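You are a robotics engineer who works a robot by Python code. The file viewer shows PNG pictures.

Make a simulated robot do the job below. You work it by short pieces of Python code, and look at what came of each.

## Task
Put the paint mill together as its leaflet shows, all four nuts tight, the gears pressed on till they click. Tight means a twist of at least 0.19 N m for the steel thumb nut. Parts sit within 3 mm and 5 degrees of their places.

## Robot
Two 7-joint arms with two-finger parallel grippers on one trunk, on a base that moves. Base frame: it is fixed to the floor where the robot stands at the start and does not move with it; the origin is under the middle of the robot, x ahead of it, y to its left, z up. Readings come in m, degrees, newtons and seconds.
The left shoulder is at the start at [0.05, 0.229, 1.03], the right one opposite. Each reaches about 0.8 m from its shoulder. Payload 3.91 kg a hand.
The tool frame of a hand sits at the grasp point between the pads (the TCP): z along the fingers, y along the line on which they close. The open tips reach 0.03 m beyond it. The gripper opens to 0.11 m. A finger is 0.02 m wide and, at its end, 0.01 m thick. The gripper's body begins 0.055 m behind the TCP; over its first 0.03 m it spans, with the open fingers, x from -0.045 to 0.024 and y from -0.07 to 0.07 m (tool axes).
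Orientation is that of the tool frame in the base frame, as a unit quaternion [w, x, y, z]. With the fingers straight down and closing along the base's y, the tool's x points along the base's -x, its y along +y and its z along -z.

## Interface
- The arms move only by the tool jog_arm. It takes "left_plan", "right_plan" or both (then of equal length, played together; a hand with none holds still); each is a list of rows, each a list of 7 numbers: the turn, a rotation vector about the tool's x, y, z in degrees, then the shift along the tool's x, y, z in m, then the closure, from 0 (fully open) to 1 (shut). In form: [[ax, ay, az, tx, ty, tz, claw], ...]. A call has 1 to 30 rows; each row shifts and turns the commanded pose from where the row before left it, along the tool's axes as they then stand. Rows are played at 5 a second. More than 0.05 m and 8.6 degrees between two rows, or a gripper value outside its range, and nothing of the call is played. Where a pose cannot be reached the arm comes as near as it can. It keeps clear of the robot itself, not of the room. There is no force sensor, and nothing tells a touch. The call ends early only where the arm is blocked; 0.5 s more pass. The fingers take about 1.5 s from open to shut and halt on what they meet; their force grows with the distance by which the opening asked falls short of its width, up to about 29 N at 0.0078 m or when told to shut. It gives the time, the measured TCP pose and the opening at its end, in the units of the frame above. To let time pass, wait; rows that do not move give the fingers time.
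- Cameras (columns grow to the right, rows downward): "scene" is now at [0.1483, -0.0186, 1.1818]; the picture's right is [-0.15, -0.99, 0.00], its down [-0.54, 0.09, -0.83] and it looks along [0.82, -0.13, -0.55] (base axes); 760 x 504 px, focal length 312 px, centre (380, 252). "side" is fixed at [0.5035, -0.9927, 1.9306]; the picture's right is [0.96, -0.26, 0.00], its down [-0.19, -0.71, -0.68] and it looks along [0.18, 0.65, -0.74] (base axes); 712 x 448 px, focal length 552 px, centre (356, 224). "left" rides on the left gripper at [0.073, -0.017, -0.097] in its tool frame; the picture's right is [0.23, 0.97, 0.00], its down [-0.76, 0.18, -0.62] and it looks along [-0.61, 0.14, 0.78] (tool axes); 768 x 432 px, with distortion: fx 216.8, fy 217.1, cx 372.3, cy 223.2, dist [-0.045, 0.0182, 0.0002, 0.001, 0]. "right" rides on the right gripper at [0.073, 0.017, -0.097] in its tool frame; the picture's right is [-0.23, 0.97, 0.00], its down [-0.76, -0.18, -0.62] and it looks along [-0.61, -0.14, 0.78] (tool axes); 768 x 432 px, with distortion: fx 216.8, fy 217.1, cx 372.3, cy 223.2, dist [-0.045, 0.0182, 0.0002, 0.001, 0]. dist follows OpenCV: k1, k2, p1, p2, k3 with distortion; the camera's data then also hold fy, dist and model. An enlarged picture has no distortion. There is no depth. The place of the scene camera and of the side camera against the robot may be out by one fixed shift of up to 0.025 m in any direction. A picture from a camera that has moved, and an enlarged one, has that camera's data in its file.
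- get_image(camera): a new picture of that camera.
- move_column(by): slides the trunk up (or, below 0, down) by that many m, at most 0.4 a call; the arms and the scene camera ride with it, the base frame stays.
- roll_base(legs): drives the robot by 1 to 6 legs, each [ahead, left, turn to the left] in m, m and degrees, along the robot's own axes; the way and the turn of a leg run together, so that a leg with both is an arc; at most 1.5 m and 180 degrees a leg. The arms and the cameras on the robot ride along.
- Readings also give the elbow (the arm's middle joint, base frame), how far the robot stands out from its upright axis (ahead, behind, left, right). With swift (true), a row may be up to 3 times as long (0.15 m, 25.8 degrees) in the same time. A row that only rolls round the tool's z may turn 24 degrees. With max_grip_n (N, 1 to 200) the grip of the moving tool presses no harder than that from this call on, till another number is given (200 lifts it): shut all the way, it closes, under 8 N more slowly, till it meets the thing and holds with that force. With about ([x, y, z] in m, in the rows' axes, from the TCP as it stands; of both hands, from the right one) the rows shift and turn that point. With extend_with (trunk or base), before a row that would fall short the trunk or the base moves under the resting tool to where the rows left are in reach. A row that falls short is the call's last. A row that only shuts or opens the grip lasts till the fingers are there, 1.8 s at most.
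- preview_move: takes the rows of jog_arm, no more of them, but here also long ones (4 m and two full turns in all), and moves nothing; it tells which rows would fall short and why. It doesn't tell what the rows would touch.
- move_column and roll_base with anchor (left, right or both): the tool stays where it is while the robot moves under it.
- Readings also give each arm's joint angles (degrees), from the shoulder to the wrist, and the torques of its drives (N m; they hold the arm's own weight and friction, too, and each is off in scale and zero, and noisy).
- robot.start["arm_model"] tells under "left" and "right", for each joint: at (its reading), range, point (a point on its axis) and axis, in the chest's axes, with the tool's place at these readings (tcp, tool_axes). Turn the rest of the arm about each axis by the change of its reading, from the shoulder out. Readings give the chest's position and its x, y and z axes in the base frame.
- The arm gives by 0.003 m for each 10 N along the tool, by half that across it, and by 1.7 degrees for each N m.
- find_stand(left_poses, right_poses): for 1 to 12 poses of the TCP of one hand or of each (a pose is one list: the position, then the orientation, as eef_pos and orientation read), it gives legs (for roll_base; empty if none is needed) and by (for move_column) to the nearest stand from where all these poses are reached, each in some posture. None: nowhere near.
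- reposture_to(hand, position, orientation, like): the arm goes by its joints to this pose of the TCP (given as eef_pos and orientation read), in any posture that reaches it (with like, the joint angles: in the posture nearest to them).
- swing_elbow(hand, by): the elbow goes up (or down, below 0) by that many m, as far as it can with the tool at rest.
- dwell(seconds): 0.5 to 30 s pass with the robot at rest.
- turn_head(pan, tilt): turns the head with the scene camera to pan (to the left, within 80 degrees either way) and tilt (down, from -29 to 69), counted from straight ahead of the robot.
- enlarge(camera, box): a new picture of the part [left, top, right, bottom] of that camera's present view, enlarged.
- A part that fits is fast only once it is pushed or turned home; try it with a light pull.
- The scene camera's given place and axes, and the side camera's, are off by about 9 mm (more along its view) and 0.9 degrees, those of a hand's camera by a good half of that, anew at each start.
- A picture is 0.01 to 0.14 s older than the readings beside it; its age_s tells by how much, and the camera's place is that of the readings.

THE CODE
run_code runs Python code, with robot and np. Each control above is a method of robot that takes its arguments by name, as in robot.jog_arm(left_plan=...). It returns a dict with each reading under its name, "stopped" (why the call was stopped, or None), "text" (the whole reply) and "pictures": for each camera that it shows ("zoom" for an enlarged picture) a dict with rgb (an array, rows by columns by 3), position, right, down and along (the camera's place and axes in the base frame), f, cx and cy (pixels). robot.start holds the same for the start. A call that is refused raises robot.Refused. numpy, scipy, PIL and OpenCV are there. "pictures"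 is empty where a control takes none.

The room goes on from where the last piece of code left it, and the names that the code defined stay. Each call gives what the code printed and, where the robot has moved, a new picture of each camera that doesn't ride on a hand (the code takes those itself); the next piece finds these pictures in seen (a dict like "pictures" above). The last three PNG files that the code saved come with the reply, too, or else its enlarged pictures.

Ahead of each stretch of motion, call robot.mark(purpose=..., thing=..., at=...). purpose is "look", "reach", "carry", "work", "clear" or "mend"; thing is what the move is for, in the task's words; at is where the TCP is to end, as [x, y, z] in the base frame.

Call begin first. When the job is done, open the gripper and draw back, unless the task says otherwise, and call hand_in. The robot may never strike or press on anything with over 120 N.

Request:
begin()

```text
The code runs in /workdir/runs/start0.
time_s: 0.0
left_eef_pos: [0.3817, 0.1686, 1.1205]
left_orientation: [0.0, -0.001, 1.0, 0.0]
left_gripper_width: 0.11
left_joint angles: [123.2, 38.5, -80.7, 95.9, -58.3, 115.2, -113.0]
left_joint torques: [10.15, -2.05, 4.06, -2.12, 0.0, 0.03, -0.02]
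left_elbow: [0.2622, 0.4076, 1.1732]
right_eef_pos: [0.3303, -0.4564, 1.0636]
right_orientation: [0.0, -0.001, 1.0, -0.001]
right_gripper_width: 0.11
right_joint angles: [116.9, -15.1, 77.0, 99.8, 60.1, 103.7, 88.5]
right_joint torques: [10.82, -0.84, -4.88, -2.71, 0.12, 0.03, 0.02]
right_elbow: [0.3175, -0.165, 1.1726]
trunk travel left (down, up): [-0.25, 0.253]
robot x, y, heading: [0.0015, 0.0051, 0.2]
stands out: [0.427, 0.295, 0.472, 0.527]
chest position: [-0.0001, 0.001, 1.0303]
chest axes: [[1.0, 0.0, 0.0], [0.0, 1.0, 0.0], [0.0, 0.0, 1.0]]
head pan, tilt: [-8.9, 33.4]
at 0 s; pictures: scene, side
```

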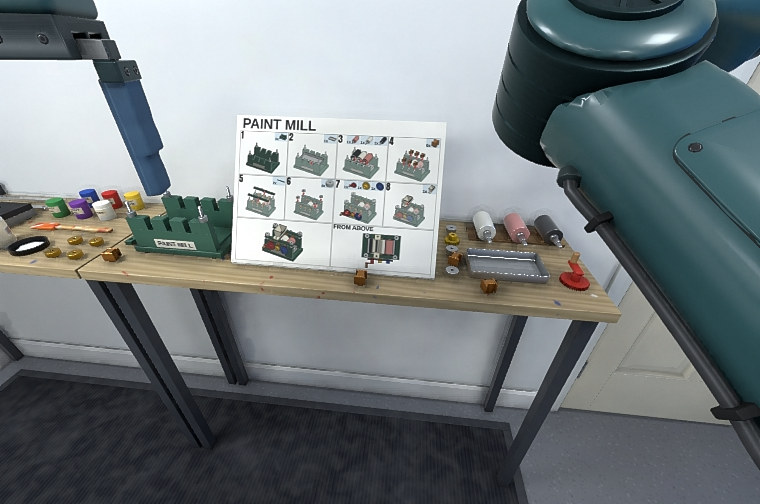

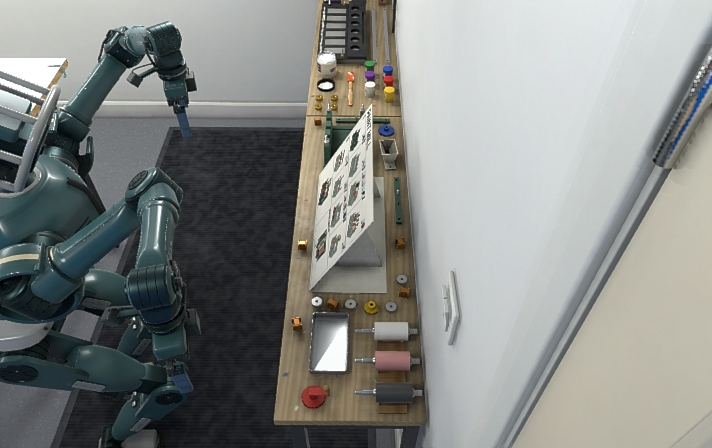

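```python
from PIL import Image
import cv2, os
def save(p,name):
    Image.fromarray(p['rgb']).save(name)
r=robot.enlarge(camera='scene',box=[228,110,350,200]); print(r['text']); save(r['pictures']['zoom'],'a.png'); print(r['pictures']['zoom']['rgb'].shape)
r=robot.enlarge(camera='scene',box=[330,115,452,205]); save(r['pictures']['zoom'],'b.png')
r=robot.enlarge(camera='scene',box=[228,170,350,270]); save(r['pictures']['zoom'],'c.png')
print(robot.start.keys())
print(robot.start['arm_model'])
```

```text
5.60 times; it has an f, cx and cy of its own
(504, 760, 3)
dict_keys(['stopped', 'text', 'time_s', 'left_eef_pos', 'left_orientation', 'left_gripper_width', 'left_joint angles', 'left_joint torques', 'left_elbow', 'right_eef_pos', 'right_orientation', 'right_gripper_width', 'right_joint angles', 'right_joint torques', 'right_elbow', 'trunk travel left (down, up)', 'robot x, y, heading', 'stands out', 'chest position', 'chest axes', 'head pan, tilt', 'pictures', 'arm_model'])
{'left': {'at': [123.25, 38.48, -80.65, 95.95, -58.29, 115.16, -112.96], 'range': [[-66.0, 170.0], [-23.0, 147.0], [-147.0, 147.0], [2.0, 144.0], [-164.0, 164.0], [-115.0, 115.0], [-172.0, 172.0]], 'point': [[0.05, 0.1646, 0.0], [0.05, 0.229, 0.0], [0.1109, 0.2869, 0.0399], [0.2614, 0.4064, 0.1425], [0.3094, 0.3373, 0.1929], [0.3816, 0.1674, 0.2796], [0.3817, 0.1674, 0.2246]], 'axis': [[0.0, -1.0, 0.0], [-0.5483, 0.0, 0.8363], [-0.6547, -0.6222, -0.4292], [0.6255, -0.1271, -0.7698], [-0.3543, 0.8328, -0.4254], [0.9201, 0.3916, 0.0002], [-0.0003, 0.0002, 1.0]], 'slides': [False, False, False, False, False, False, False], 'tcp': [0.3817, 0.1674, 0.0896], 'tool_axes': [[-1.0, -0.0016, -0.0003], [-0.0016, 1.0, -0.0002], [0.0003, -0.0002, -1.0]]}, 'right': {'at': [116.95, -15.08, 76.95, 99.75, 60.06, 103.67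, 88.5], 'range': [[-66.0, 170.0], [-23.0, 147.0], [-147.0, 147.0], [2.0, 144.0], [-164.0, 164.0], [-115.0, 115.0], [-172.0, 172.0]], 'point': [[0.05, -0.1646, 0.0], [0.05, -0.229, 0.0], [0.13, -0.2048, 0.0407], [0.3193, -0.1672, 0.142], [0.3344, -0.2585, 0.1745], [0.3295, -0.4566, 0.2229], [0.3295, -0.4566, 0.1679]], 'axis': [[0.0, -1.0, 0.0], [0.4532, 0.0, -0.8914], [0.8607, 0.2601, 0.4376], [0.4939, -0.218, -0.8418], [-0.0241, -0.9711, 0.2374], [0.9997, -0.0248, 0.0001], [0.0, -0.001, -1.0]], 'slides': [False, False, False, False, False, False, False], 'tcp': [0.3295, -0.4568, 0.0329], 'tool_axes': [[-1.0, -0.0014, 0.0], [-0.0014, 1.0, -0.001], [0.0, -0.001, -1.0]]}}
at 0 s; pictures: a.png, b.png, c.png
```

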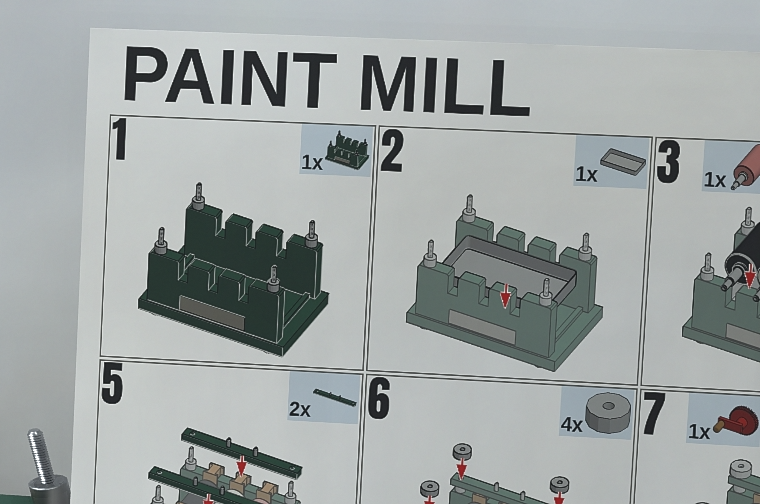

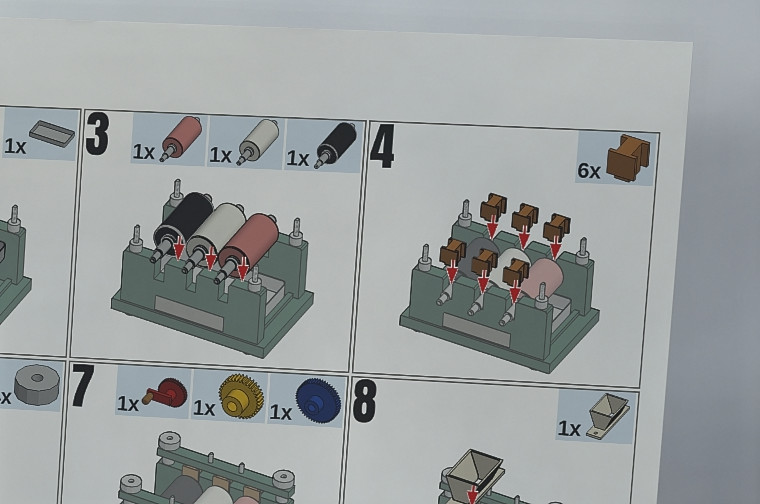

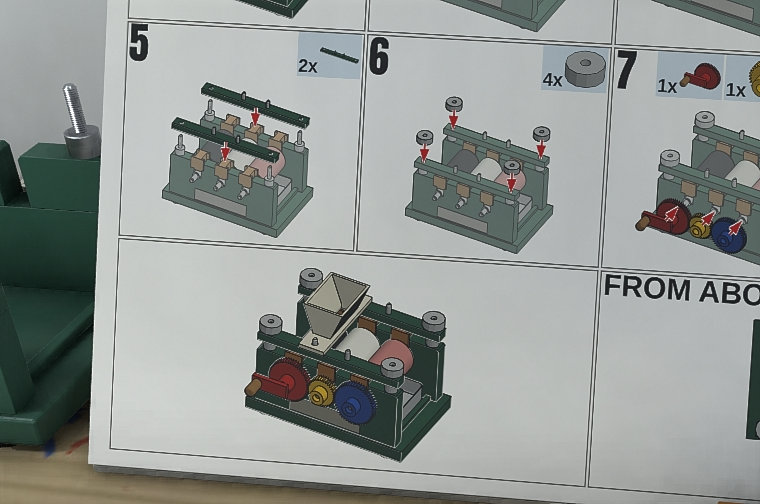

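```python
def zoom(cam,box,name):
    r=robot.enlarge(camera=cam,box=list(box)); p=r['pictures']['zoom']; save(p,name); return p
zoom('scene',[330,175,450,275],'a.png')
zoom('scene',[330,176,440,226],'b.png')
zoom('scene',[345,222,425,272],'c.png');
```

```text
at 0 s; pictures: a.png, b.png, c.png
```

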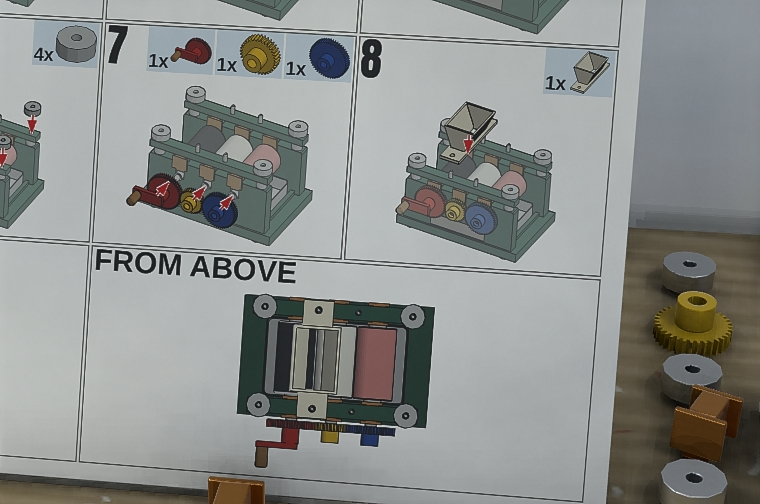

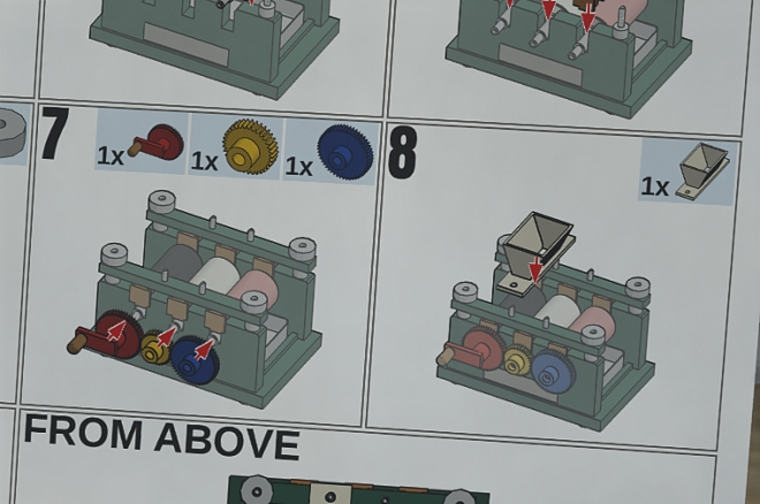

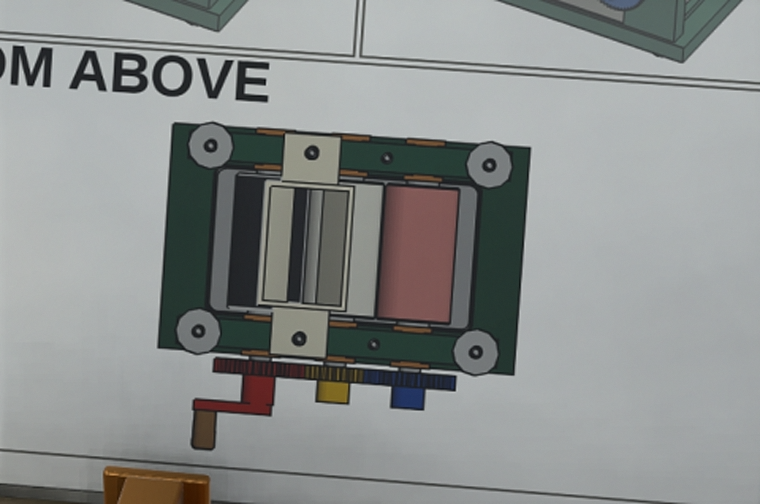

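```python
zoom('scene',[100,175,240,275],'a.png')
zoom('scene',[430,200,610,310],'b.png')
zoom('scene',[0,175,140,275],'c.png');
```

```text
at 0 s; pictures: a.png, b.png, c.png
```

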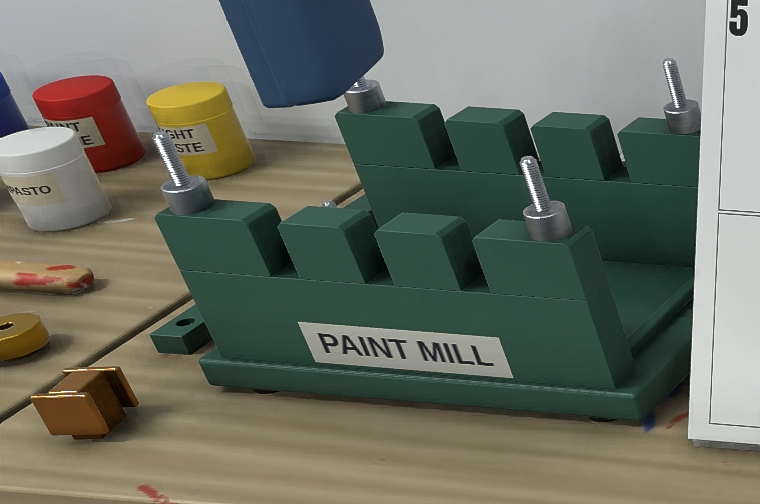

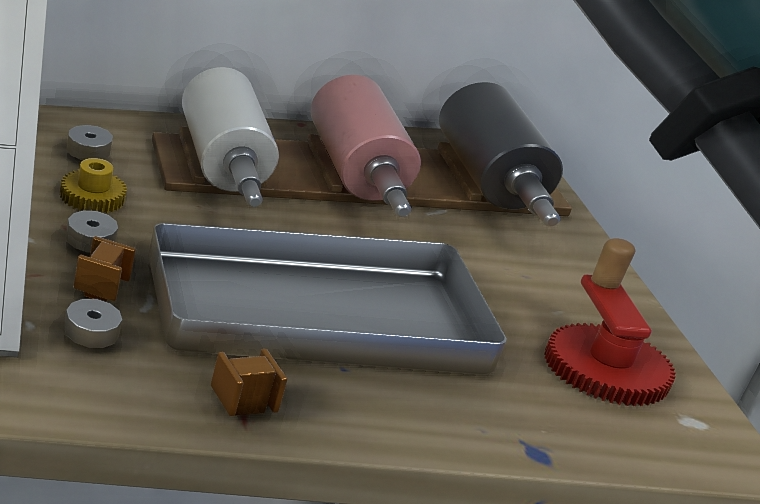

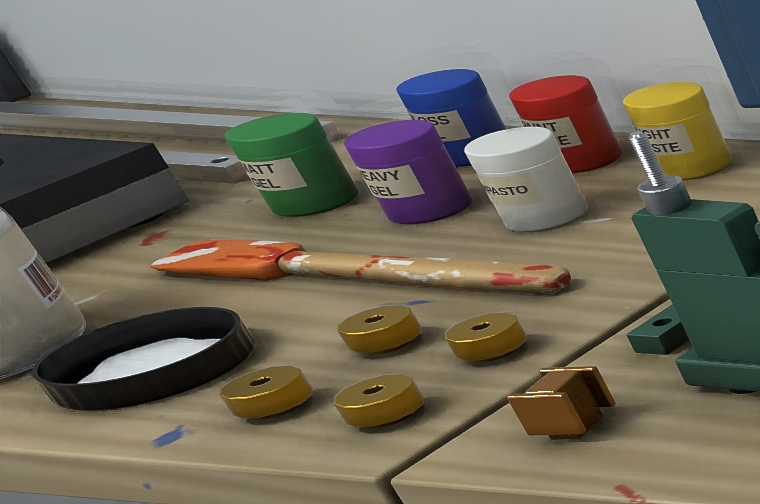

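```python
zoom('side',[270,280,450,430],'a.png')
zoom('side',[280,170,440,310],'b.png')
zoom('side',[290,60,430,190],'c.png');
```

```text
at 0 s; pictures: a.png, b.png, c.png
```

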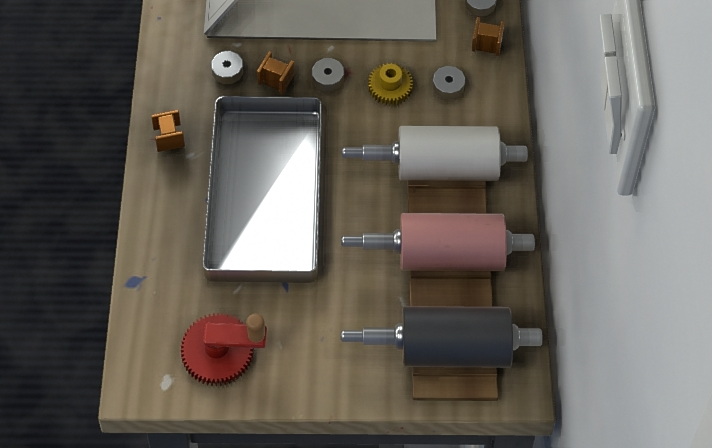

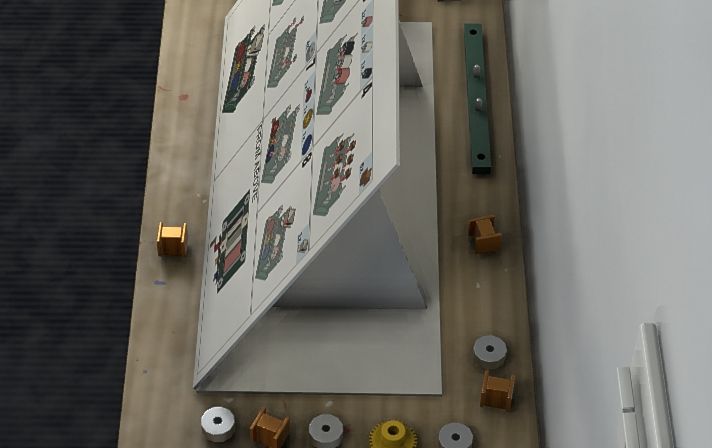

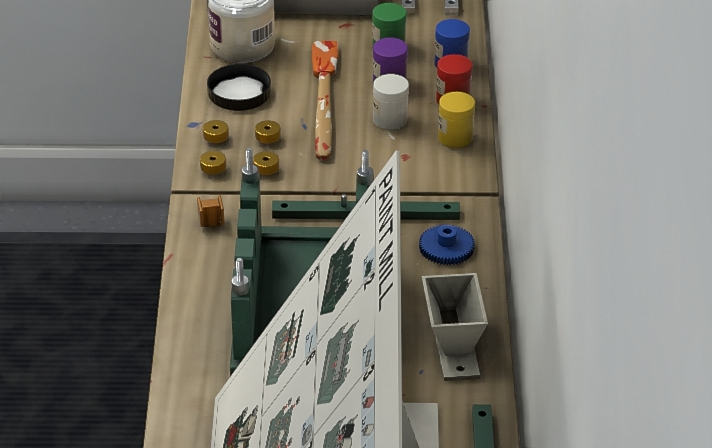

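```python
from scipy.spatial.transform import Rotation as Rot
from scipy.optimize import least_squares
np.set_printoptions(precision=4,suppress=True)
def camd(p):
    return {k:(np.array(v) if k in('position','right','down','along') else v) for k,v in p.items()}
def ray(p,u,v):
    p=camd(p)
    if 'dist' in p and p['dist'] is not None and np.any(np.array(p['dist'])!=0):
        K=np.array([[p['f'],0,p['cx']],[0,p.get('fy',p['f']),p['cy']],[0,0,1]])
        x,y=cv2.undistortPoints(np.array([[[u,v]]],float),K,np.array(p['dist'],float))[0,0]
    else:
        x=(u-p['cx'])/p['f']; y=(v-p['cy'])/p.get('fy',p['f'])
    d=p['right']*x+p['down']*y+p['along']
    return p['position'],d/np.linalg.norm(d)
def proj(p,P):
    p=camd(p); P=np.atleast_2d(np.array(P,float))-p['position']
    c=np.stack([P@p['right'],P@p['down'],P@p['along']],1)
    x=c[:,0]/c[:,2]; y=c[:,1]/c[:,2]
    if 'dist' in p and p['dist'] is not None:
        k1,k2,p1,p2,k3=p['dist']; r2=x*x+y*y; f=1+k1*r2+k2*r2*r2+k3*r2**3
        x,y=x*f+2*p1*x*y+p2*(r2+2*x*x), y*f+p1*(r2+2*y*y)+2*p2*x*y
    return np.stack([x*p['f']+p['cx'],y*p.get('fy',p['f'])+p['cy']],1)
def onz(p,u,v,z):
    o,d=ray(p,u,v); return o+d*(z-o[2])/d[2]
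def onplane(p,u,v,P0,n):
    o,d=ray(p,u,v); return o+d*((np.array(P0)-o)@n)/(d@n)
def tri(*obs):
    A=np.zeros((3,3)); b=np.zeros(3); R=[]
    for p,u,v in obs:
        o,d=ray(p,u,v); M=np.eye(3)-np.outer(d,d); A+=M; b+=M@o; R.append((o,M))
    X=np.linalg.solve(A,b)
    return X,np.array([np.linalg.norm(M@(X-o)) for o,M in R])
Z={}
def zz(key,cam,box):
    r=robot.enlarge(camera=cam,box=list(box)); Z[key]=r['pictures']['zoom']; return Z[key]
A1=zz('s_frame','scene',[100,175,240,275]); A2=zz('s_right','scene',[430,200,610,310]); A3=zz('s_left','scene',[0,175,140,275])
B1=zz('d_right','side',[270,280,450,430]); B2=zz('d_mid','side',[280,170,440,310]); B3=zz('d_left','side',[290,60,430,190])
print({k:v for k,v in A1.items() if k!='rgb'})
print({k:v for k,v in robot.start['pictures']['side'].items() if k!='rgb'})
print('nut1',tri((A2,93,314),(B1,227,62)))
print('nut2',tri((A2,92,223),(B1,328,70)))
print('nut3',tri((A2,90,135),(B1,449,78)))
print('yg',tri((A2,97,166),(B1,390,73)))
print('crank top',tri((A2,619,246),(B1,256,320)))
print('white tip',tri((A2,254,200),(B1,343,152)))
print('pink tip',tri((A2,403,210),(B1,342,241)))
print('black tip',tri((A2,551,218),(B1,342,336)))
print('stud FL',tri((A1,160,135),(B3,248,152)))
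print('stud FR',tri((A1,527,159),(B3,239,260)))
S=robot.start['pictures']
print('table corner',tri((S['scene'],620,315),(S['side'],275,421)))
print('leaflet TL',tri((S['scene'],237,115),(S['side'],371,105)))
print('leaflet TR',tri((S['scene'],446,122),(S['side'],373,222)))
print('leaflet BR',tri((S['scene'],435,277),(S['side'],310,290)))
```

```text
{'position': array([ 0.1483, -0.0186,  1.1818]), 'right': array([-0.1545, -0.988 ,  0.    ]), 'down': array([-0.5437,  0.085 , -0.835 ]), 'along': array([ 0.8249, -0.129 , -0.5503]), 'f': 1572.2, 'cx': 1438.4, 'cy': 388.1, 'age_s': 0.044}
{'position': array([ 0.5035, -0.9927,  1.9306]), 'right': array([ 0.9644, -0.2643,  0.    ]), 'down': array([-0.1946, -0.7101, -0.6767]), 'along': array([ 0.1788,  0.6526, -0.7363]), 'f': 552.2, 'cx': 356.0, 'cy': 224.0, 'age_s': 0.041}
nut1 (array([ 0.6121, -0.2305,  0.8202]), array([0.0039, 0.0039]))
nut2 (array([ 0.6895, -0.2583,  0.8182]), array([0.0038, 0.0038]))
nut3 (array([ 0.782 , -0.2906,  0.8166]), array([0.0037, 0.0037]))
yg (array([ 0.7362, -0.2774,  0.8233]), array([0.0035, 0.0035]))
crank top (array([ 0.5827, -0.4668,  0.8508]), array([0.0016, 0.0016]))
white tip (array([ 0.6799, -0.3406,  0.8292]), array([0.0027, 0.0027]))
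pink tip (array([ 0.6599, -0.4121,  0.8279]), array([0.0019, 0.0019]))
black tip (array([ 0.6412, -0.4826,  0.827 ]), array([0.0008, 0.0008]))
stud FL (array([0.7983, 0.3981, 0.9251]), array([0.0047, 0.0047]))
stud FR (array([0.7544, 0.2481, 0.9253]), array([0.006, 0.006]))
table corner (array([ 0.4666, -0.4848,  0.7975]), array([0.0004, 0.0004]))
leaflet TL (array([0.8622, 0.1643, 1.0697]), array([0.0042, 0.0042]))
leaflet TR (array([ 0.7478, -0.2352,  1.0658]), array([0.004, 0.004]))
leaflet BR (array([ 0.6026, -0.1927,  0.8152]), array([0.0052, 0.0052]))
at 0 s; pictures: 017_zoom.png, 018_zoom.png, 019_zoom.png
```

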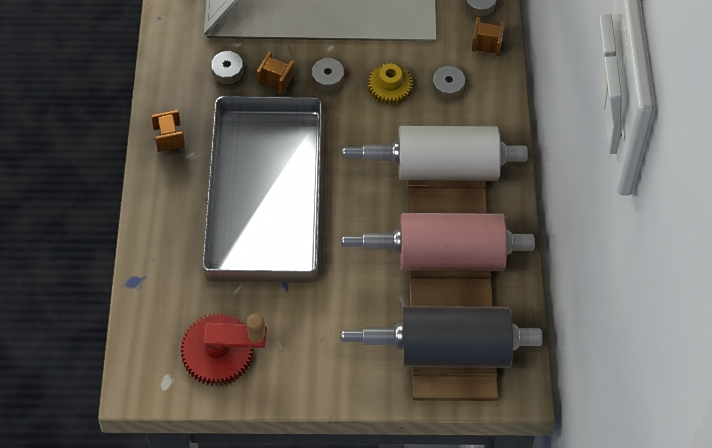

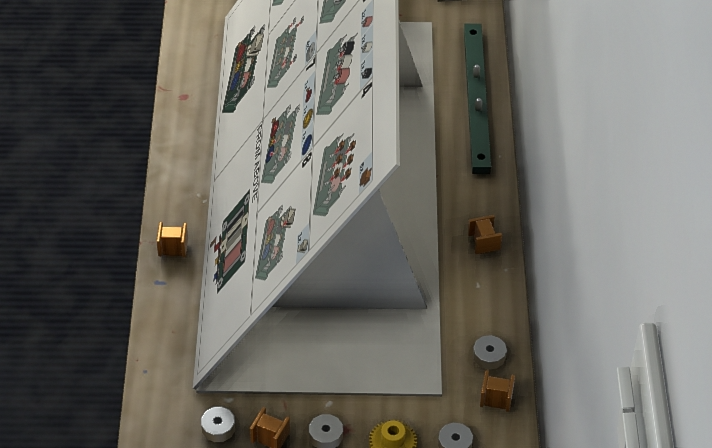

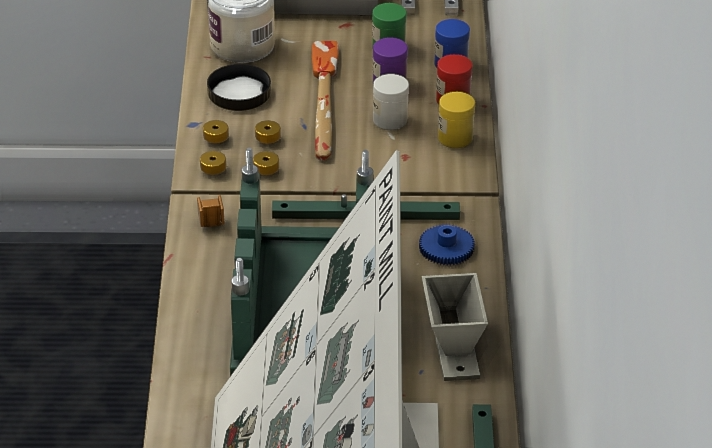

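```python
TH=np.radians(-15.5)
def toB(P,th=None):
    th=TH if th is None else th
    P=np.array(P,float); c,s=np.cos(th),np.sin(th)
    return np.array([c*P[...,0]+s*P[...,1],-s*P[...,0]+c*P[...,1],P[...,2]]).T
def toW(P,th=None):
    th=TH if th is None else th
    P=np.array(P,float); c,s=np.cos(th),np.sin(th)
    return np.array([c*P[...,0]-s*P[...,1],s*P[...,0]+c*P[...,1],P[...,2]]).T
T=0.803
for n,p,u,v,z in [('corner FR',S['side'],275,421,T),('corner BR',B1,553,417,T),('corner FL',B3,172,193,T),('corner BL',B3,498,195,T),
 ('nut1',B1,227,62,T+.014),('nut2',B1,328,70,T+.014),('nut3',B1,449,78,T+.014),('nut4',B2,490,348,T+.014),
 ('blk tray',B1,168,128,T+.015),('blk nuts',B1,276,70,T+.015),('blk back1',B2,498,388,T+.015),('blk back2',B2,485,233,T+.015),('blk leaf',B2,172,238,T+.015),('blk left',B3,210,210,T+.015),
 ('bar1 a',B2,473,32,T+.008),('bar1 b',B2,481,156,T+.008),('bar2 a',B3,282,206,T+.008),('bar2 b',B3,451,207,T+.008),
 ('blue',B3,447,230,T+.02),('hopper top',B3,454,299,T+.07),('hopper hole',B3,460,368,T+.004),
 ('tray1',B1,215,97,T+.02),('tray2',B1,322,98,T+.02),('tray3',B1,320,272,T+.02),('tray4',B1,204,270,T+.02),
 ('white a',B1,343,152,T+.025),('white b',B1,527,153,T+.025),('pink a',B1,342,241,T+.025),('pink b',B1,535,241,T+.025),('blk a',B1,342,336,T+.025),('blk b',B1,542,337,T+.025),
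 ('red',B1,218,349,T+.006),('stand BR',B2,441,393,T),('stand FR',B2,194,389,T),('stand BL',B2,432,22,T),('studBL',B3,365,153,.925),
 ]:
    P=onz(p,u,v,z); print(n,P,toB(P))
for n,P in [('studFL',[0.7983, 0.3981, 0.9251]),('studFR',[0.7544, 0.2481, 0.9253]),('lTL',[0.8622, 0.1643, 1.0697]),('lTR',[ 0.7478, -0.2352,  1.0658])]: print(n,toB(P))
print('studBR',toB(onz(A1,669,61,.925)))
print('wall?',toB(onz(S['scene'],300,380,0.0)),toB(onz(S['scene'],450,405,0.0)))
```

```text
corner FR [ 0.4665 -0.4875  0.803 ] [ 0.5798 -0.3451  0.803 ]
corner BR [ 0.7715 -0.5681  0.803 ] [ 0.8953 -0.3412  0.803 ]
corner FL [0.7474 0.5291 0.803 ] [0.5788 0.7096 0.803 ]
corner BL [1.0548 0.4415 0.803 ] [0.8984 0.7073 0.803 ]
nut1 [ 0.6152 -0.2247  0.817 ] [ 0.6529 -0.0522  0.817 ]
nut2 [ 0.6924 -0.254   0.817 ] [ 0.7351 -0.0597  0.817 ]
nut3 [ 0.7845 -0.2873  0.817 ] [ 0.8327 -0.0672  0.817 ]
nut4 [ 0.8356 -0.2161  0.817 ] [0.863 0.015 0.817]
blk tray [ 0.5567 -0.2743  0.818 ] [ 0.6097 -0.1155  0.818 ]
blk nuts [ 0.6516 -0.2435  0.818 ] [ 0.693  -0.0605  0.818 ]
blk back1 [ 0.8291 -0.2548  0.818 ] [ 0.867 -0.024  0.818]
blk back2 [ 0.8692 -0.103   0.818 ] [0.8651 0.133  0.818 ]
blk leaf [ 0.6178 -0.0398  0.818 ] [0.6059 0.1268 0.818 ]
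blk left [0.7737 0.4728 0.818 ] [0.6192 0.6624 0.818 ]
bar1 a [0.9385 0.139  0.811 ] [0.8672 0.3848 0.811 ]
bar1 b [ 0.896  -0.0129  0.811 ] [0.8668 0.227  0.811 ]
bar2 a [0.8439 0.4698 0.811 ] [0.6876 0.6783 0.811 ]
bar2 b [1.001  0.4251 0.811 ] [0.8509 0.6772 0.811 ]
blue [0.9813 0.377  0.823 ] [0.8448 0.6255 0.823 ]
hopper top [0.9365 0.2211 0.873 ] [0.8433 0.4633 0.873 ]
hopper hole [0.9398 0.2045 0.807 ] [0.8509 0.4482 0.807 ]
tray1 [ 0.5981 -0.2591  0.823 ] [ 0.6456 -0.0899  0.823 ]
tray2 [ 0.6799 -0.2825  0.823 ] [ 0.7306 -0.0905  0.823 ]
tray3 [ 0.6399 -0.428   0.823 ] [ 0.731  -0.2414  0.823 ]
tray4 [ 0.5583 -0.4039  0.823 ] [ 0.6459 -0.24    0.823 ]
white a [ 0.6821 -0.3376  0.828 ] [ 0.7475 -0.143   0.828 ]
white b [ 0.8186 -0.3759  0.828 ] [ 0.8893 -0.1435  0.828 ]
pink a [ 0.6614 -0.4106  0.828 ] [ 0.747  -0.2189  0.828 ]
pink b [ 0.799  -0.4483  0.828 ] [ 0.8898 -0.2185  0.828 ]
blk a [ 0.6417 -0.4825  0.828 ] [ 0.7473 -0.2935  0.828 ]
blk b [ 0.7782 -0.5207  0.828 ] [ 0.8891 -0.2938  0.828 ]
red [ 0.5557 -0.4598  0.809 ] [ 0.6584 -0.2945  0.809 ]
stand BR [ 0.7892 -0.2377  0.803 ] [ 0.824  -0.0181  0.803 ]
stand FR [ 0.6048 -0.1832  0.803 ] [ 0.6317 -0.0149  0.803 ]
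stand BL [0.9088 0.1704 0.803 ] [0.8302 0.4071 0.803 ]
studBL [0.9   0.377 0.925] [0.7665 0.6038 0.925 ]
studFL [0.6629 0.597  0.9251]
studFR [0.6607 0.4407 0.9253]
lTL [0.7869 0.3887 1.0697]
lTR [ 0.7835 -0.0268  1.0658]
studBR [0.7526 0.4278 0.925 ]
wall? [0.9095 0.4517 0.    ] [ 0.8707 -0.1727  0.    ]
at 0 s; pictures: none, as the robot has not moved
```

```python
zoom('side',[90,10,250,150],'a.png')
zoom('side',[90,160,260,410],'b.png')
rl=robot.get_image(camera='left'); rr=robot.get_image(camera='right')
print(rl['text'])
Image.fromarray(np.vstack([rl['pictures']['left']['rgb'],rr['pictures']['right']['rgb']])).save('c.png')
print({k:v for k,v in rl['pictures']['left'].items() if k!='rgb'})
```

```text
taken
{'position': array([0.309 , 0.1499, 1.2172]), 'right': array([-0.2291,  0.9734, -0.0004]), 'down': array([0.7616, 0.1795, 0.6227]), 'along': array([ 0.6062,  0.1423, -0.7825]), 'f': 216.8, 'cx': 372.3, 'cy': 223.2, 'fy': 217.1, 'dist': array([-0.045 ,  0.0182,  0.0002,  0.001 ,  0.    ]), 'model': 'radial', 'age_s': 0.034}
at 0 s; pictures: a.png, b.png, c.png
```

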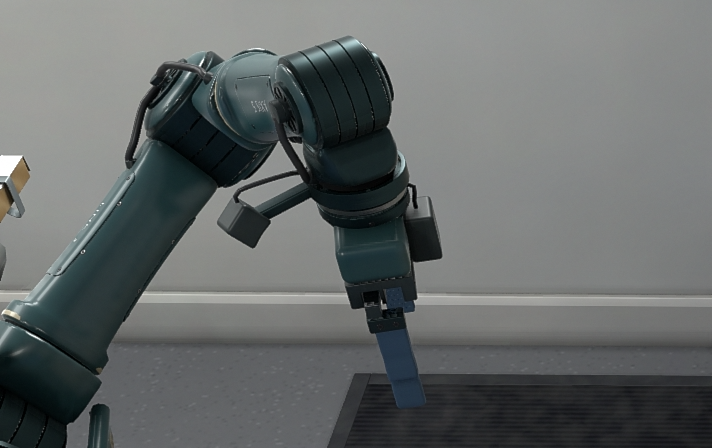

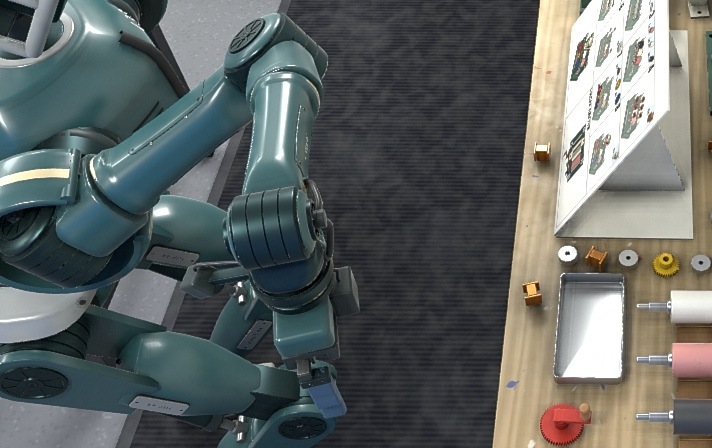

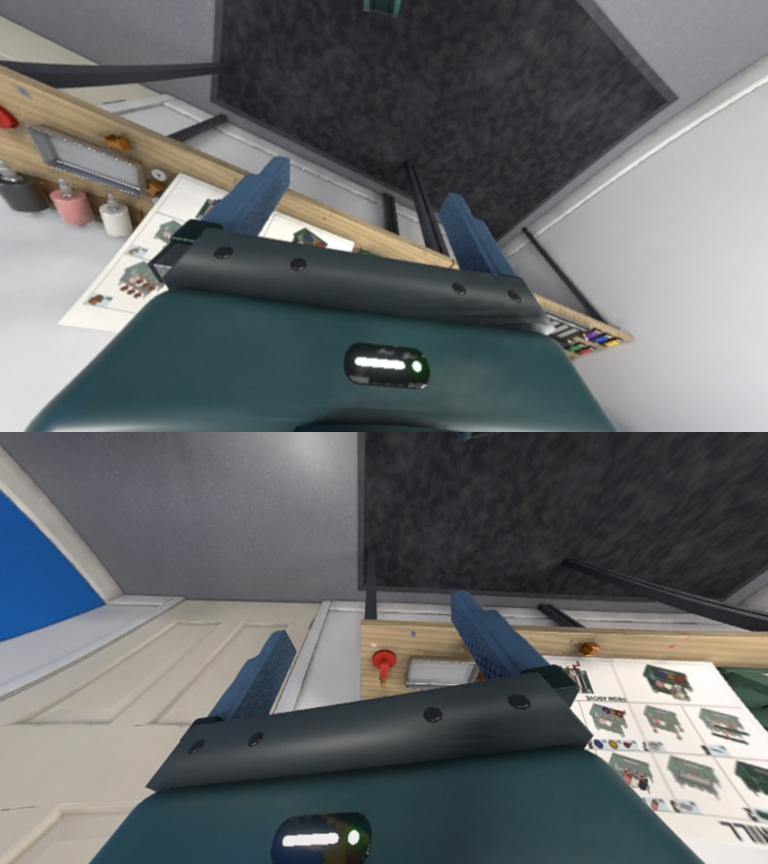

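```python
def q2R(q): return Rot.from_quat([q[1],q[2],q[3],q[0]]).as_matrix()
def R2q(R):
    x,y,z,w=Rot.from_matrix(R).as_quat(); return [w,x,y,z]
def drawpts(img,p,pts,col=(255,0,0),r=2,lab=None):
    uv=proj(p,pts)
    for i,(u,v) in enumerate(uv):
        if abs(u)<5000 and abs(v)<5000:
            cv2.circle(img,(int(round(u*16)),int(round(v*16))),r*16,col,-1,cv2.LINE_AA,4)
            if lab: cv2.putText(img,str(lab[i]),(int(u)+3,int(v)-3),cv2.FONT_HERSHEY_SIMPLEX,0.35,col,1,cv2.LINE_AA)
def drawline(img,p,pts,col=(255,0,0),closed=False,t=1):
    uv=proj(p,pts); 
    if np.abs(uv).max()<20000: cv2.polylines(img,[np.round(uv*16).astype(np.int32)],closed,col,t,cv2.LINE_AA,4)
p=zz('hl','side',[100,10,240,150]); img=p['rgb'].copy()
R=q2R(robot.start['left_orientation']); P=np.array(robot.start['left_eef_pos'])
for z in np.arange(0.03,-0.27,-0.03):
    drawline(img,p,[P+R@np.array([x,0,z]) for x in(-0.06,0.1)],(255,255,0))
    drawpts(img,p,[P+R@np.array([-0.06,0,z])],(255,0,0),1,[f'{z:.2f}'])
for x in np.arange(-0.06,0.101,0.02):
    drawline(img,p,[P+R@np.array([x,0,z]) for z in(0.03,-0.24)],(255,0,0) if abs(x)<1e-6 else (255,255,0))
Image.fromarray(img).resize((img.shape[1]*2,img.shape[0]*2),Image.LANCZOS).save('a.png')
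zoom('scene',[0,0,220,200],'b.png');
```

```text
at 0 s; pictures: a.png, b.png
```

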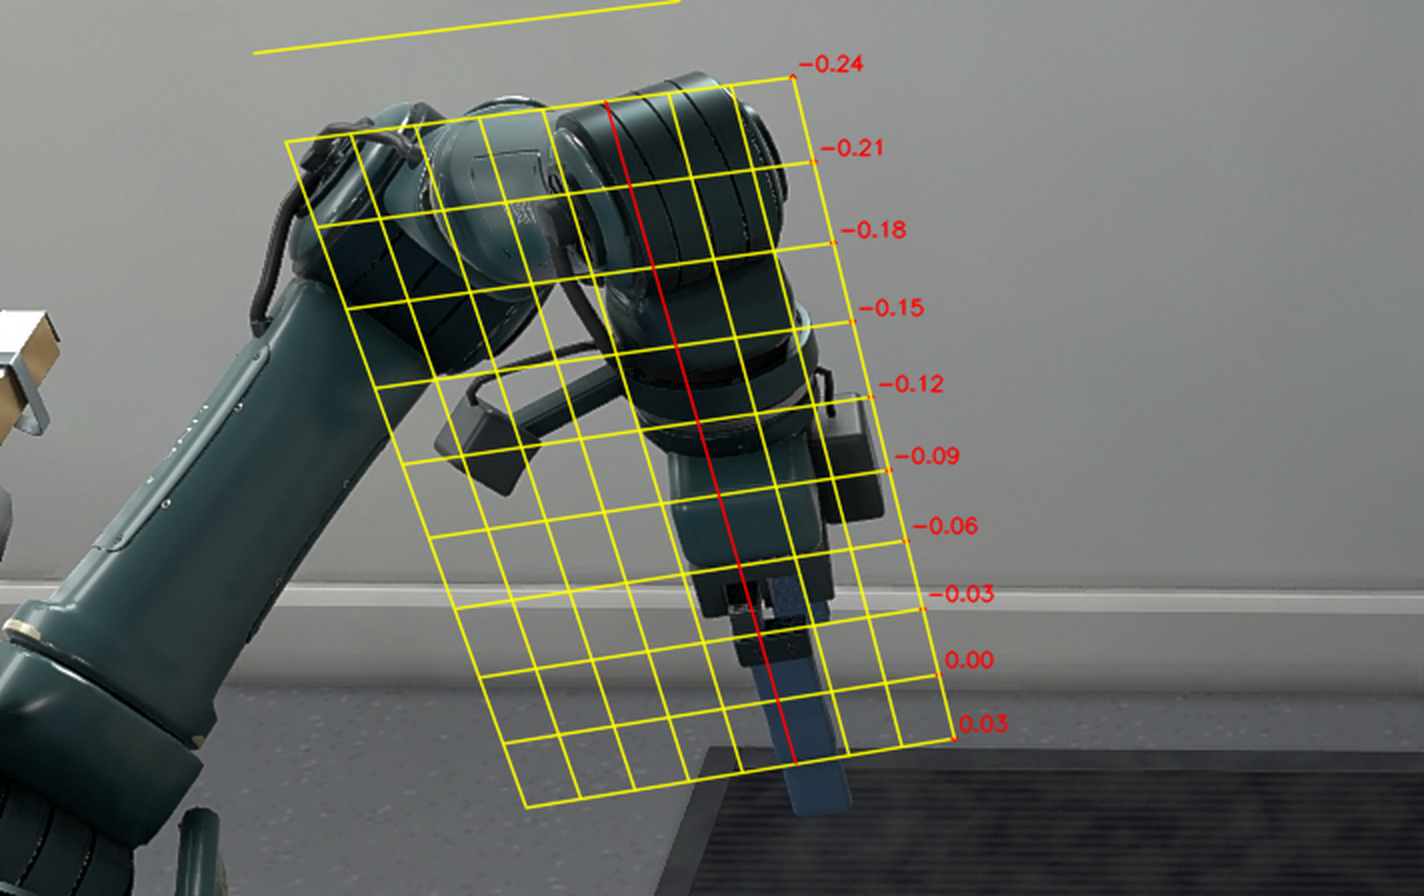

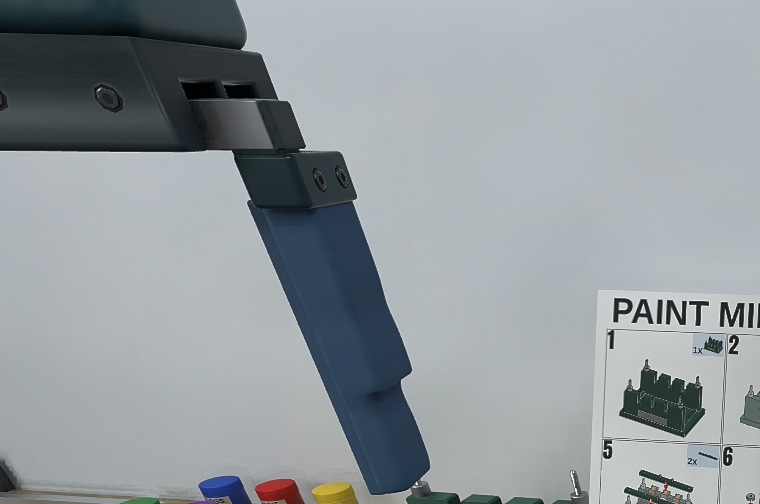

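```python
import time
print([m for m in dir(robot) if not m.startswith('_')])
def crop(p,box,s):
    im=Image.fromarray(p['rgb']).crop(box); return im.resize((int(im.width*s),int(im.height*s)),Image.BICUBIC)
def zc(cam,c,w=40,out=500):
    # sharpest enlargement round a pixel, cropped
    W,H={'scene':(760,504),'side':(712,448),'left':(768,432),'right':(768,432)}[cam]
    bw,bh=W/6,H/6
    l=min(max(c[0]-bw/2,0),W-bw); t=min(max(c[1]-bh/2,0),H-bh)
    p=robot.enlarge(camera=cam,box=[int(l),int(t),int(l+bw+1),int(t+bh+1)])['pictures']['zoom']
    s=W/(int(l+bw+1)-int(l)); cx=(c[0]-int(l))*s; cy=(c[1]-int(t))*s
    return crop(p,(int(cx-w*3),int(cy-w*3),int(cx+w*3),int(cy+w*3)),out/(w*6))
def mosaic(ims,n,name):
    w=max(i.width for i in ims); h=max(i.height for i in ims)
    M=Image.new('RGB',(w*n,h*((len(ims)+n-1)//n)))
    for k,i in enumerate(ims): M.paste(i,((k%n)*w,(k//n)*h))
    M.save(name)
mosaic([zc('scene',c,30,450) for c in[(112,255),(361,278),(489,287),(455,260),(435,143),(408,165)]],3,'a.png')
mosaic([zc('scene',c,50,600) for c in[(263,158),(311,160),(361,160),(413,163)]],2,'b.png')
mosaic([zc('scene',c,50,600) for c in[(262,200),(309,203),(282,243),(381,248)]],2,'c.png')
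```

```text
['Refused', 'start']
at 0 s; pictures: a.png, b.png, c.png
```

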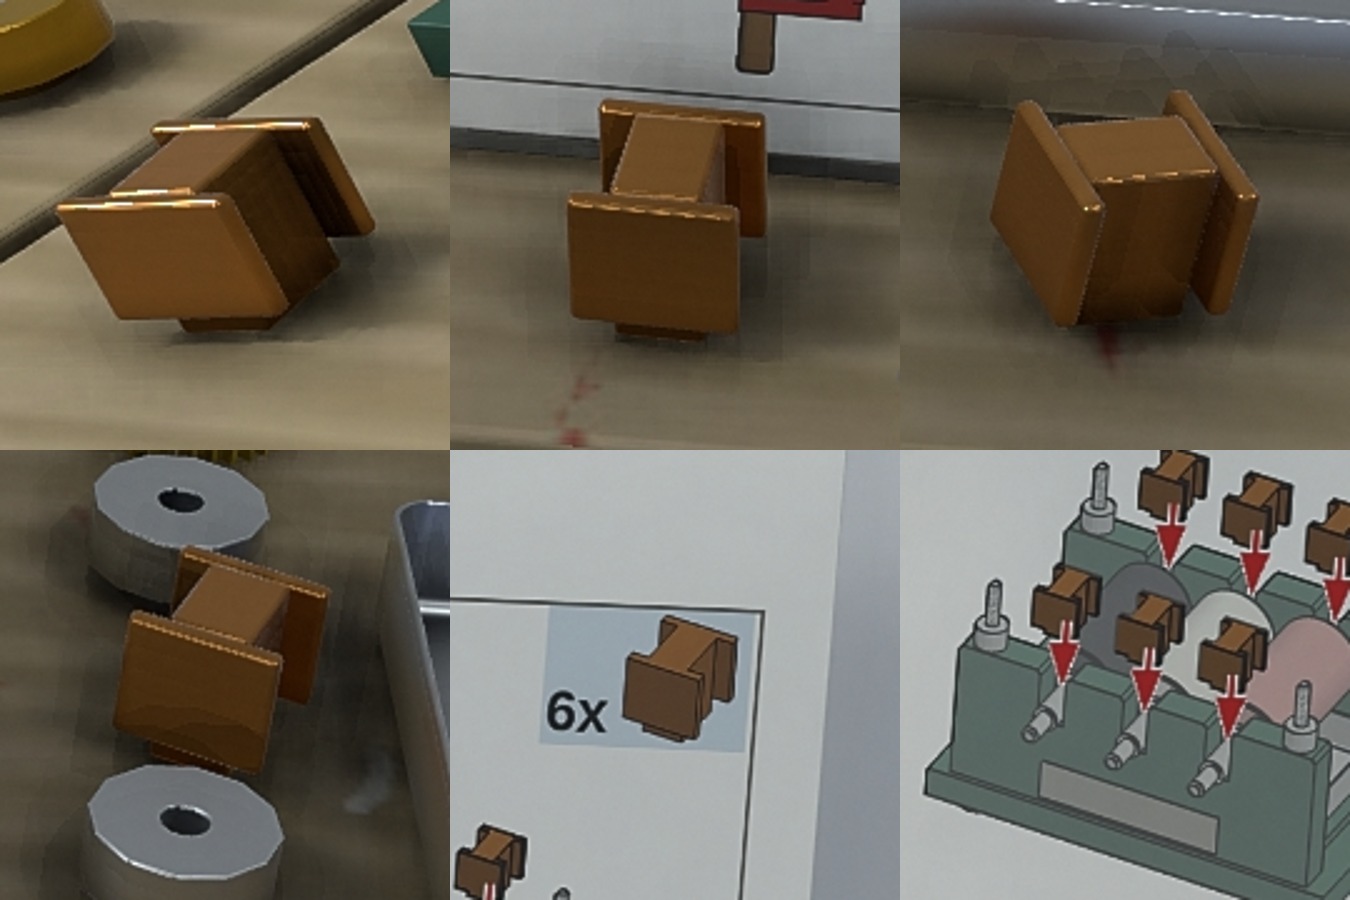

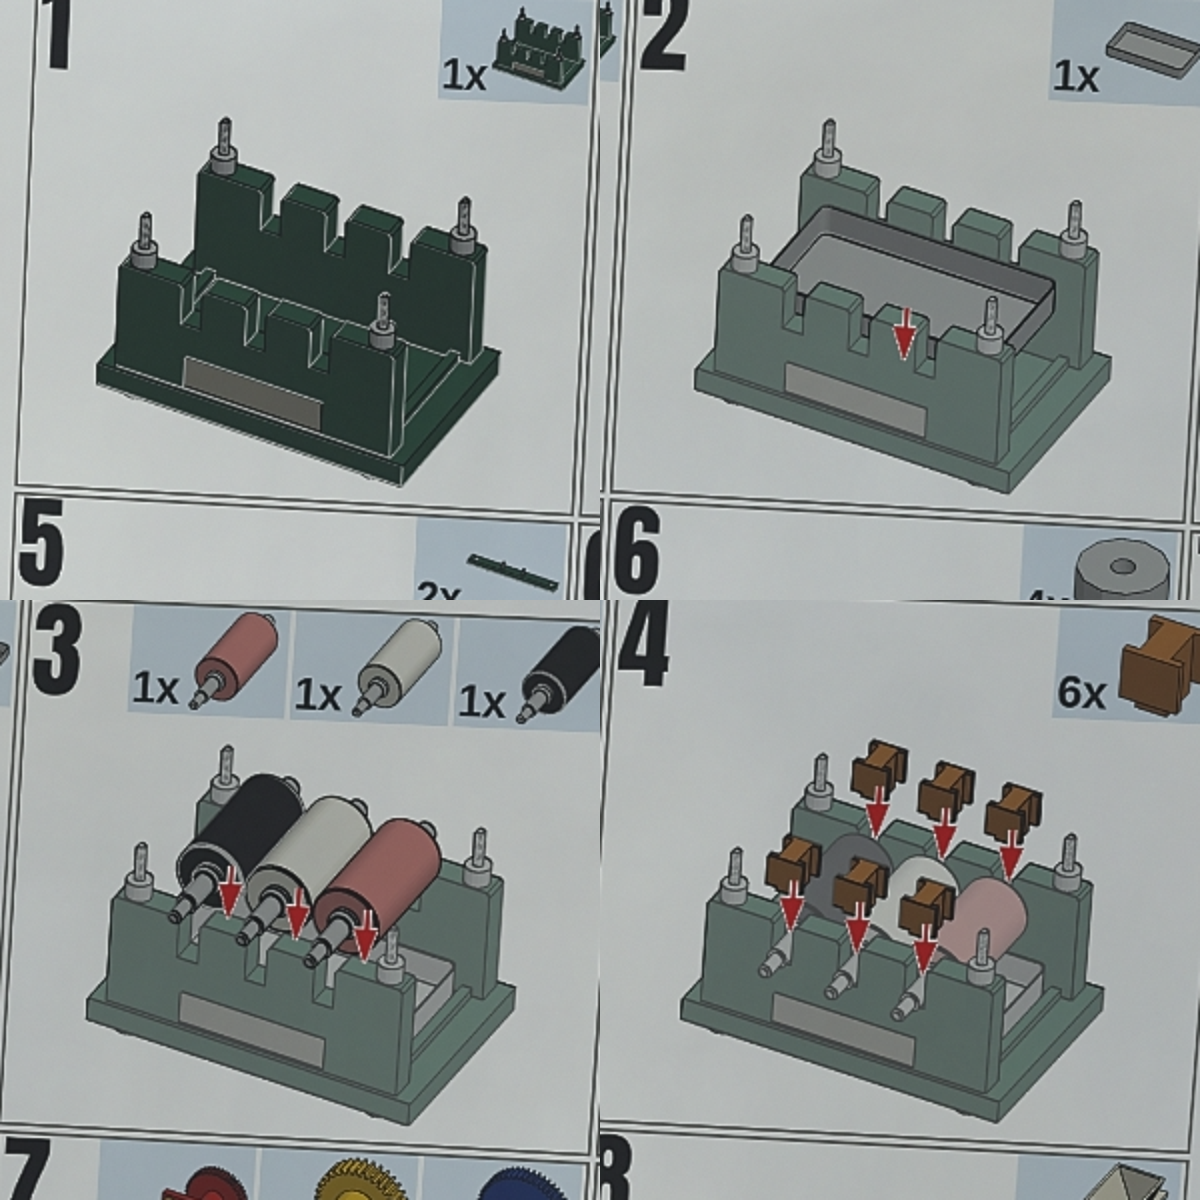

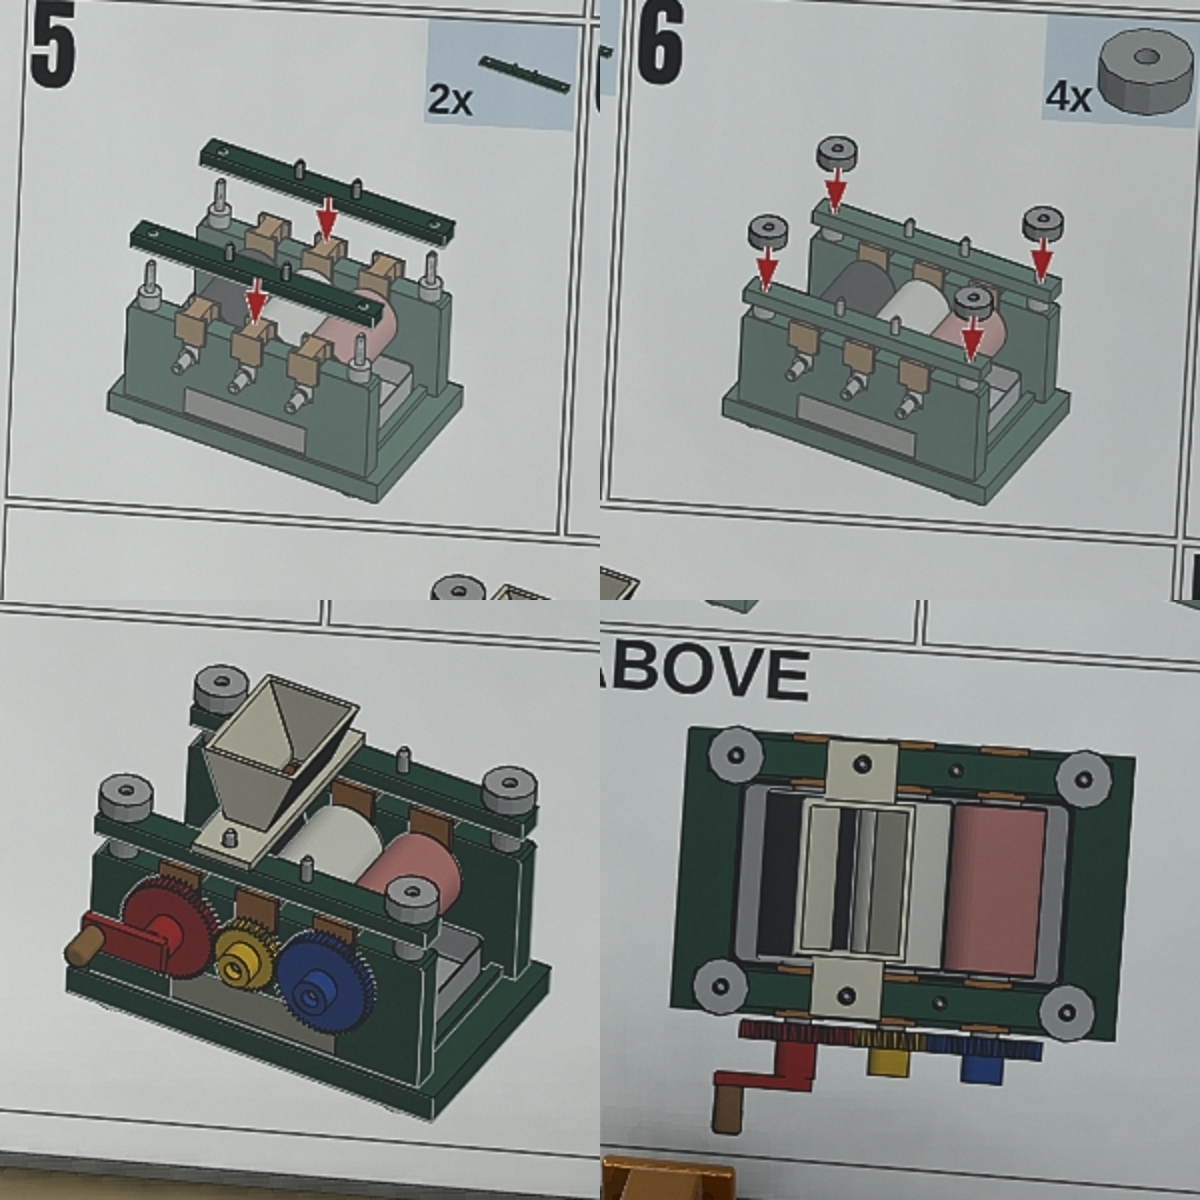

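```python
zoom('side',[0,130,300,448],'a.png')
AM=robot.start['arm_model']
def fk(hand,q,full=False):
    m=AM[hand]; R=np.eye(3); t=np.zeros(3); pts=[]; axs=[]; Rs=[]
    for i in range(7):
        a=np.array(m['axis'][i]); a=a/np.linalg.norm(a); p=np.array(m['point'][i])
        pts.append(R@p+t); axs.append(R@a)
        Ri=Rot.from_rotvec(a*np.radians(q[i]-m['at'][i])).as_matrix()
        t=R@(p-Ri@p)+t; R=R@Ri; Rs.append((R,t))
    tcp=R@np.array(m['tcp'])+t; Rt=R@Rot.from_matrix(np.array(m['tool_axes']).T).as_matrix()
    return (tcp,Rt,np.array(pts),np.array(axs)) if full else (tcp,Rt)
for h in('left','right'):
    t,R,pts,axs=fk(h,[0,0,0,0,0,0,0],True); print(h,t,'\n',R,'\n',pts,'\n',axs)
r=robot.preview_move(right_plan=[[0,0,30,0.1,0,0,0]]); print(r['text']); print(r.keys())
r=robot.find_stand(left_poses=[[*toW([0.69,-0.09,0.84]),0,0.135,0.991,0]]); print(r['text'])
```

```text
left [ 0.0498  0.2291 -0.7999] 
 [[-1.      0.0002 -0.0001]
 [ 0.0002  1.     -0.    ]
 [ 0.0001 -0.     -1.    ]] 
 [[ 0.05    0.1646  0.    ]
 [ 0.05    0.229   0.    ]
 [ 0.05    0.229  -0.093 ]
 [ 0.07    0.2291 -0.3099]
 [ 0.0499  0.229  -0.4059]
 [ 0.0499  0.2291 -0.6099]
 [ 0.0499  0.229  -0.6649]] 
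 [[ 0.     -1.      0.    ]
 [ 1.      0.     -0.    ]
 [ 0.      0.      1.    ]
 [-0.0001 -1.      0.    ]
 [ 0.0001 -0.      1.    ]
 [-0.0001 -1.      0.    ]
 [ 0.0001  0.      1.    ]]
right [ 0.0502 -0.2291 -0.8   ] 
 [[-1.      0.0001  0.0002]
 [ 0.0001  1.      0.0001]
 [-0.0002  0.0001 -1.    ]] 
 [[ 0.05   -0.1646  0.    ]
 [ 0.05   -0.229   0.    ]
 [ 0.05   -0.229  -0.093 ]
 [ 0.0701 -0.229  -0.31  ]
 [ 0.05   -0.229  -0.406 ]
 [ 0.0501 -0.229  -0.61  ]
 [ 0.0502 -0.229  -0.665 ]] 
 [[ 0.     -1.      0.    ]
 [-1.      0.      0.    ]
 [-0.     -0.0001 -1.    ]
 [-0.     -1.      0.    ]
 [ 0.0001  0.     -1.    ]
 [-0.0001 -1.     -0.    ]
 [ 0.0002  0.0001 -1.    ]]
every row is in reach
dict_keys(['stopped', 'text', 'every row is in reach', 'pictures'])
legs: [[0.225, -0.225, 0.0]]
by: 0.0
at 0 s; pictures: scene, side, a.png
```

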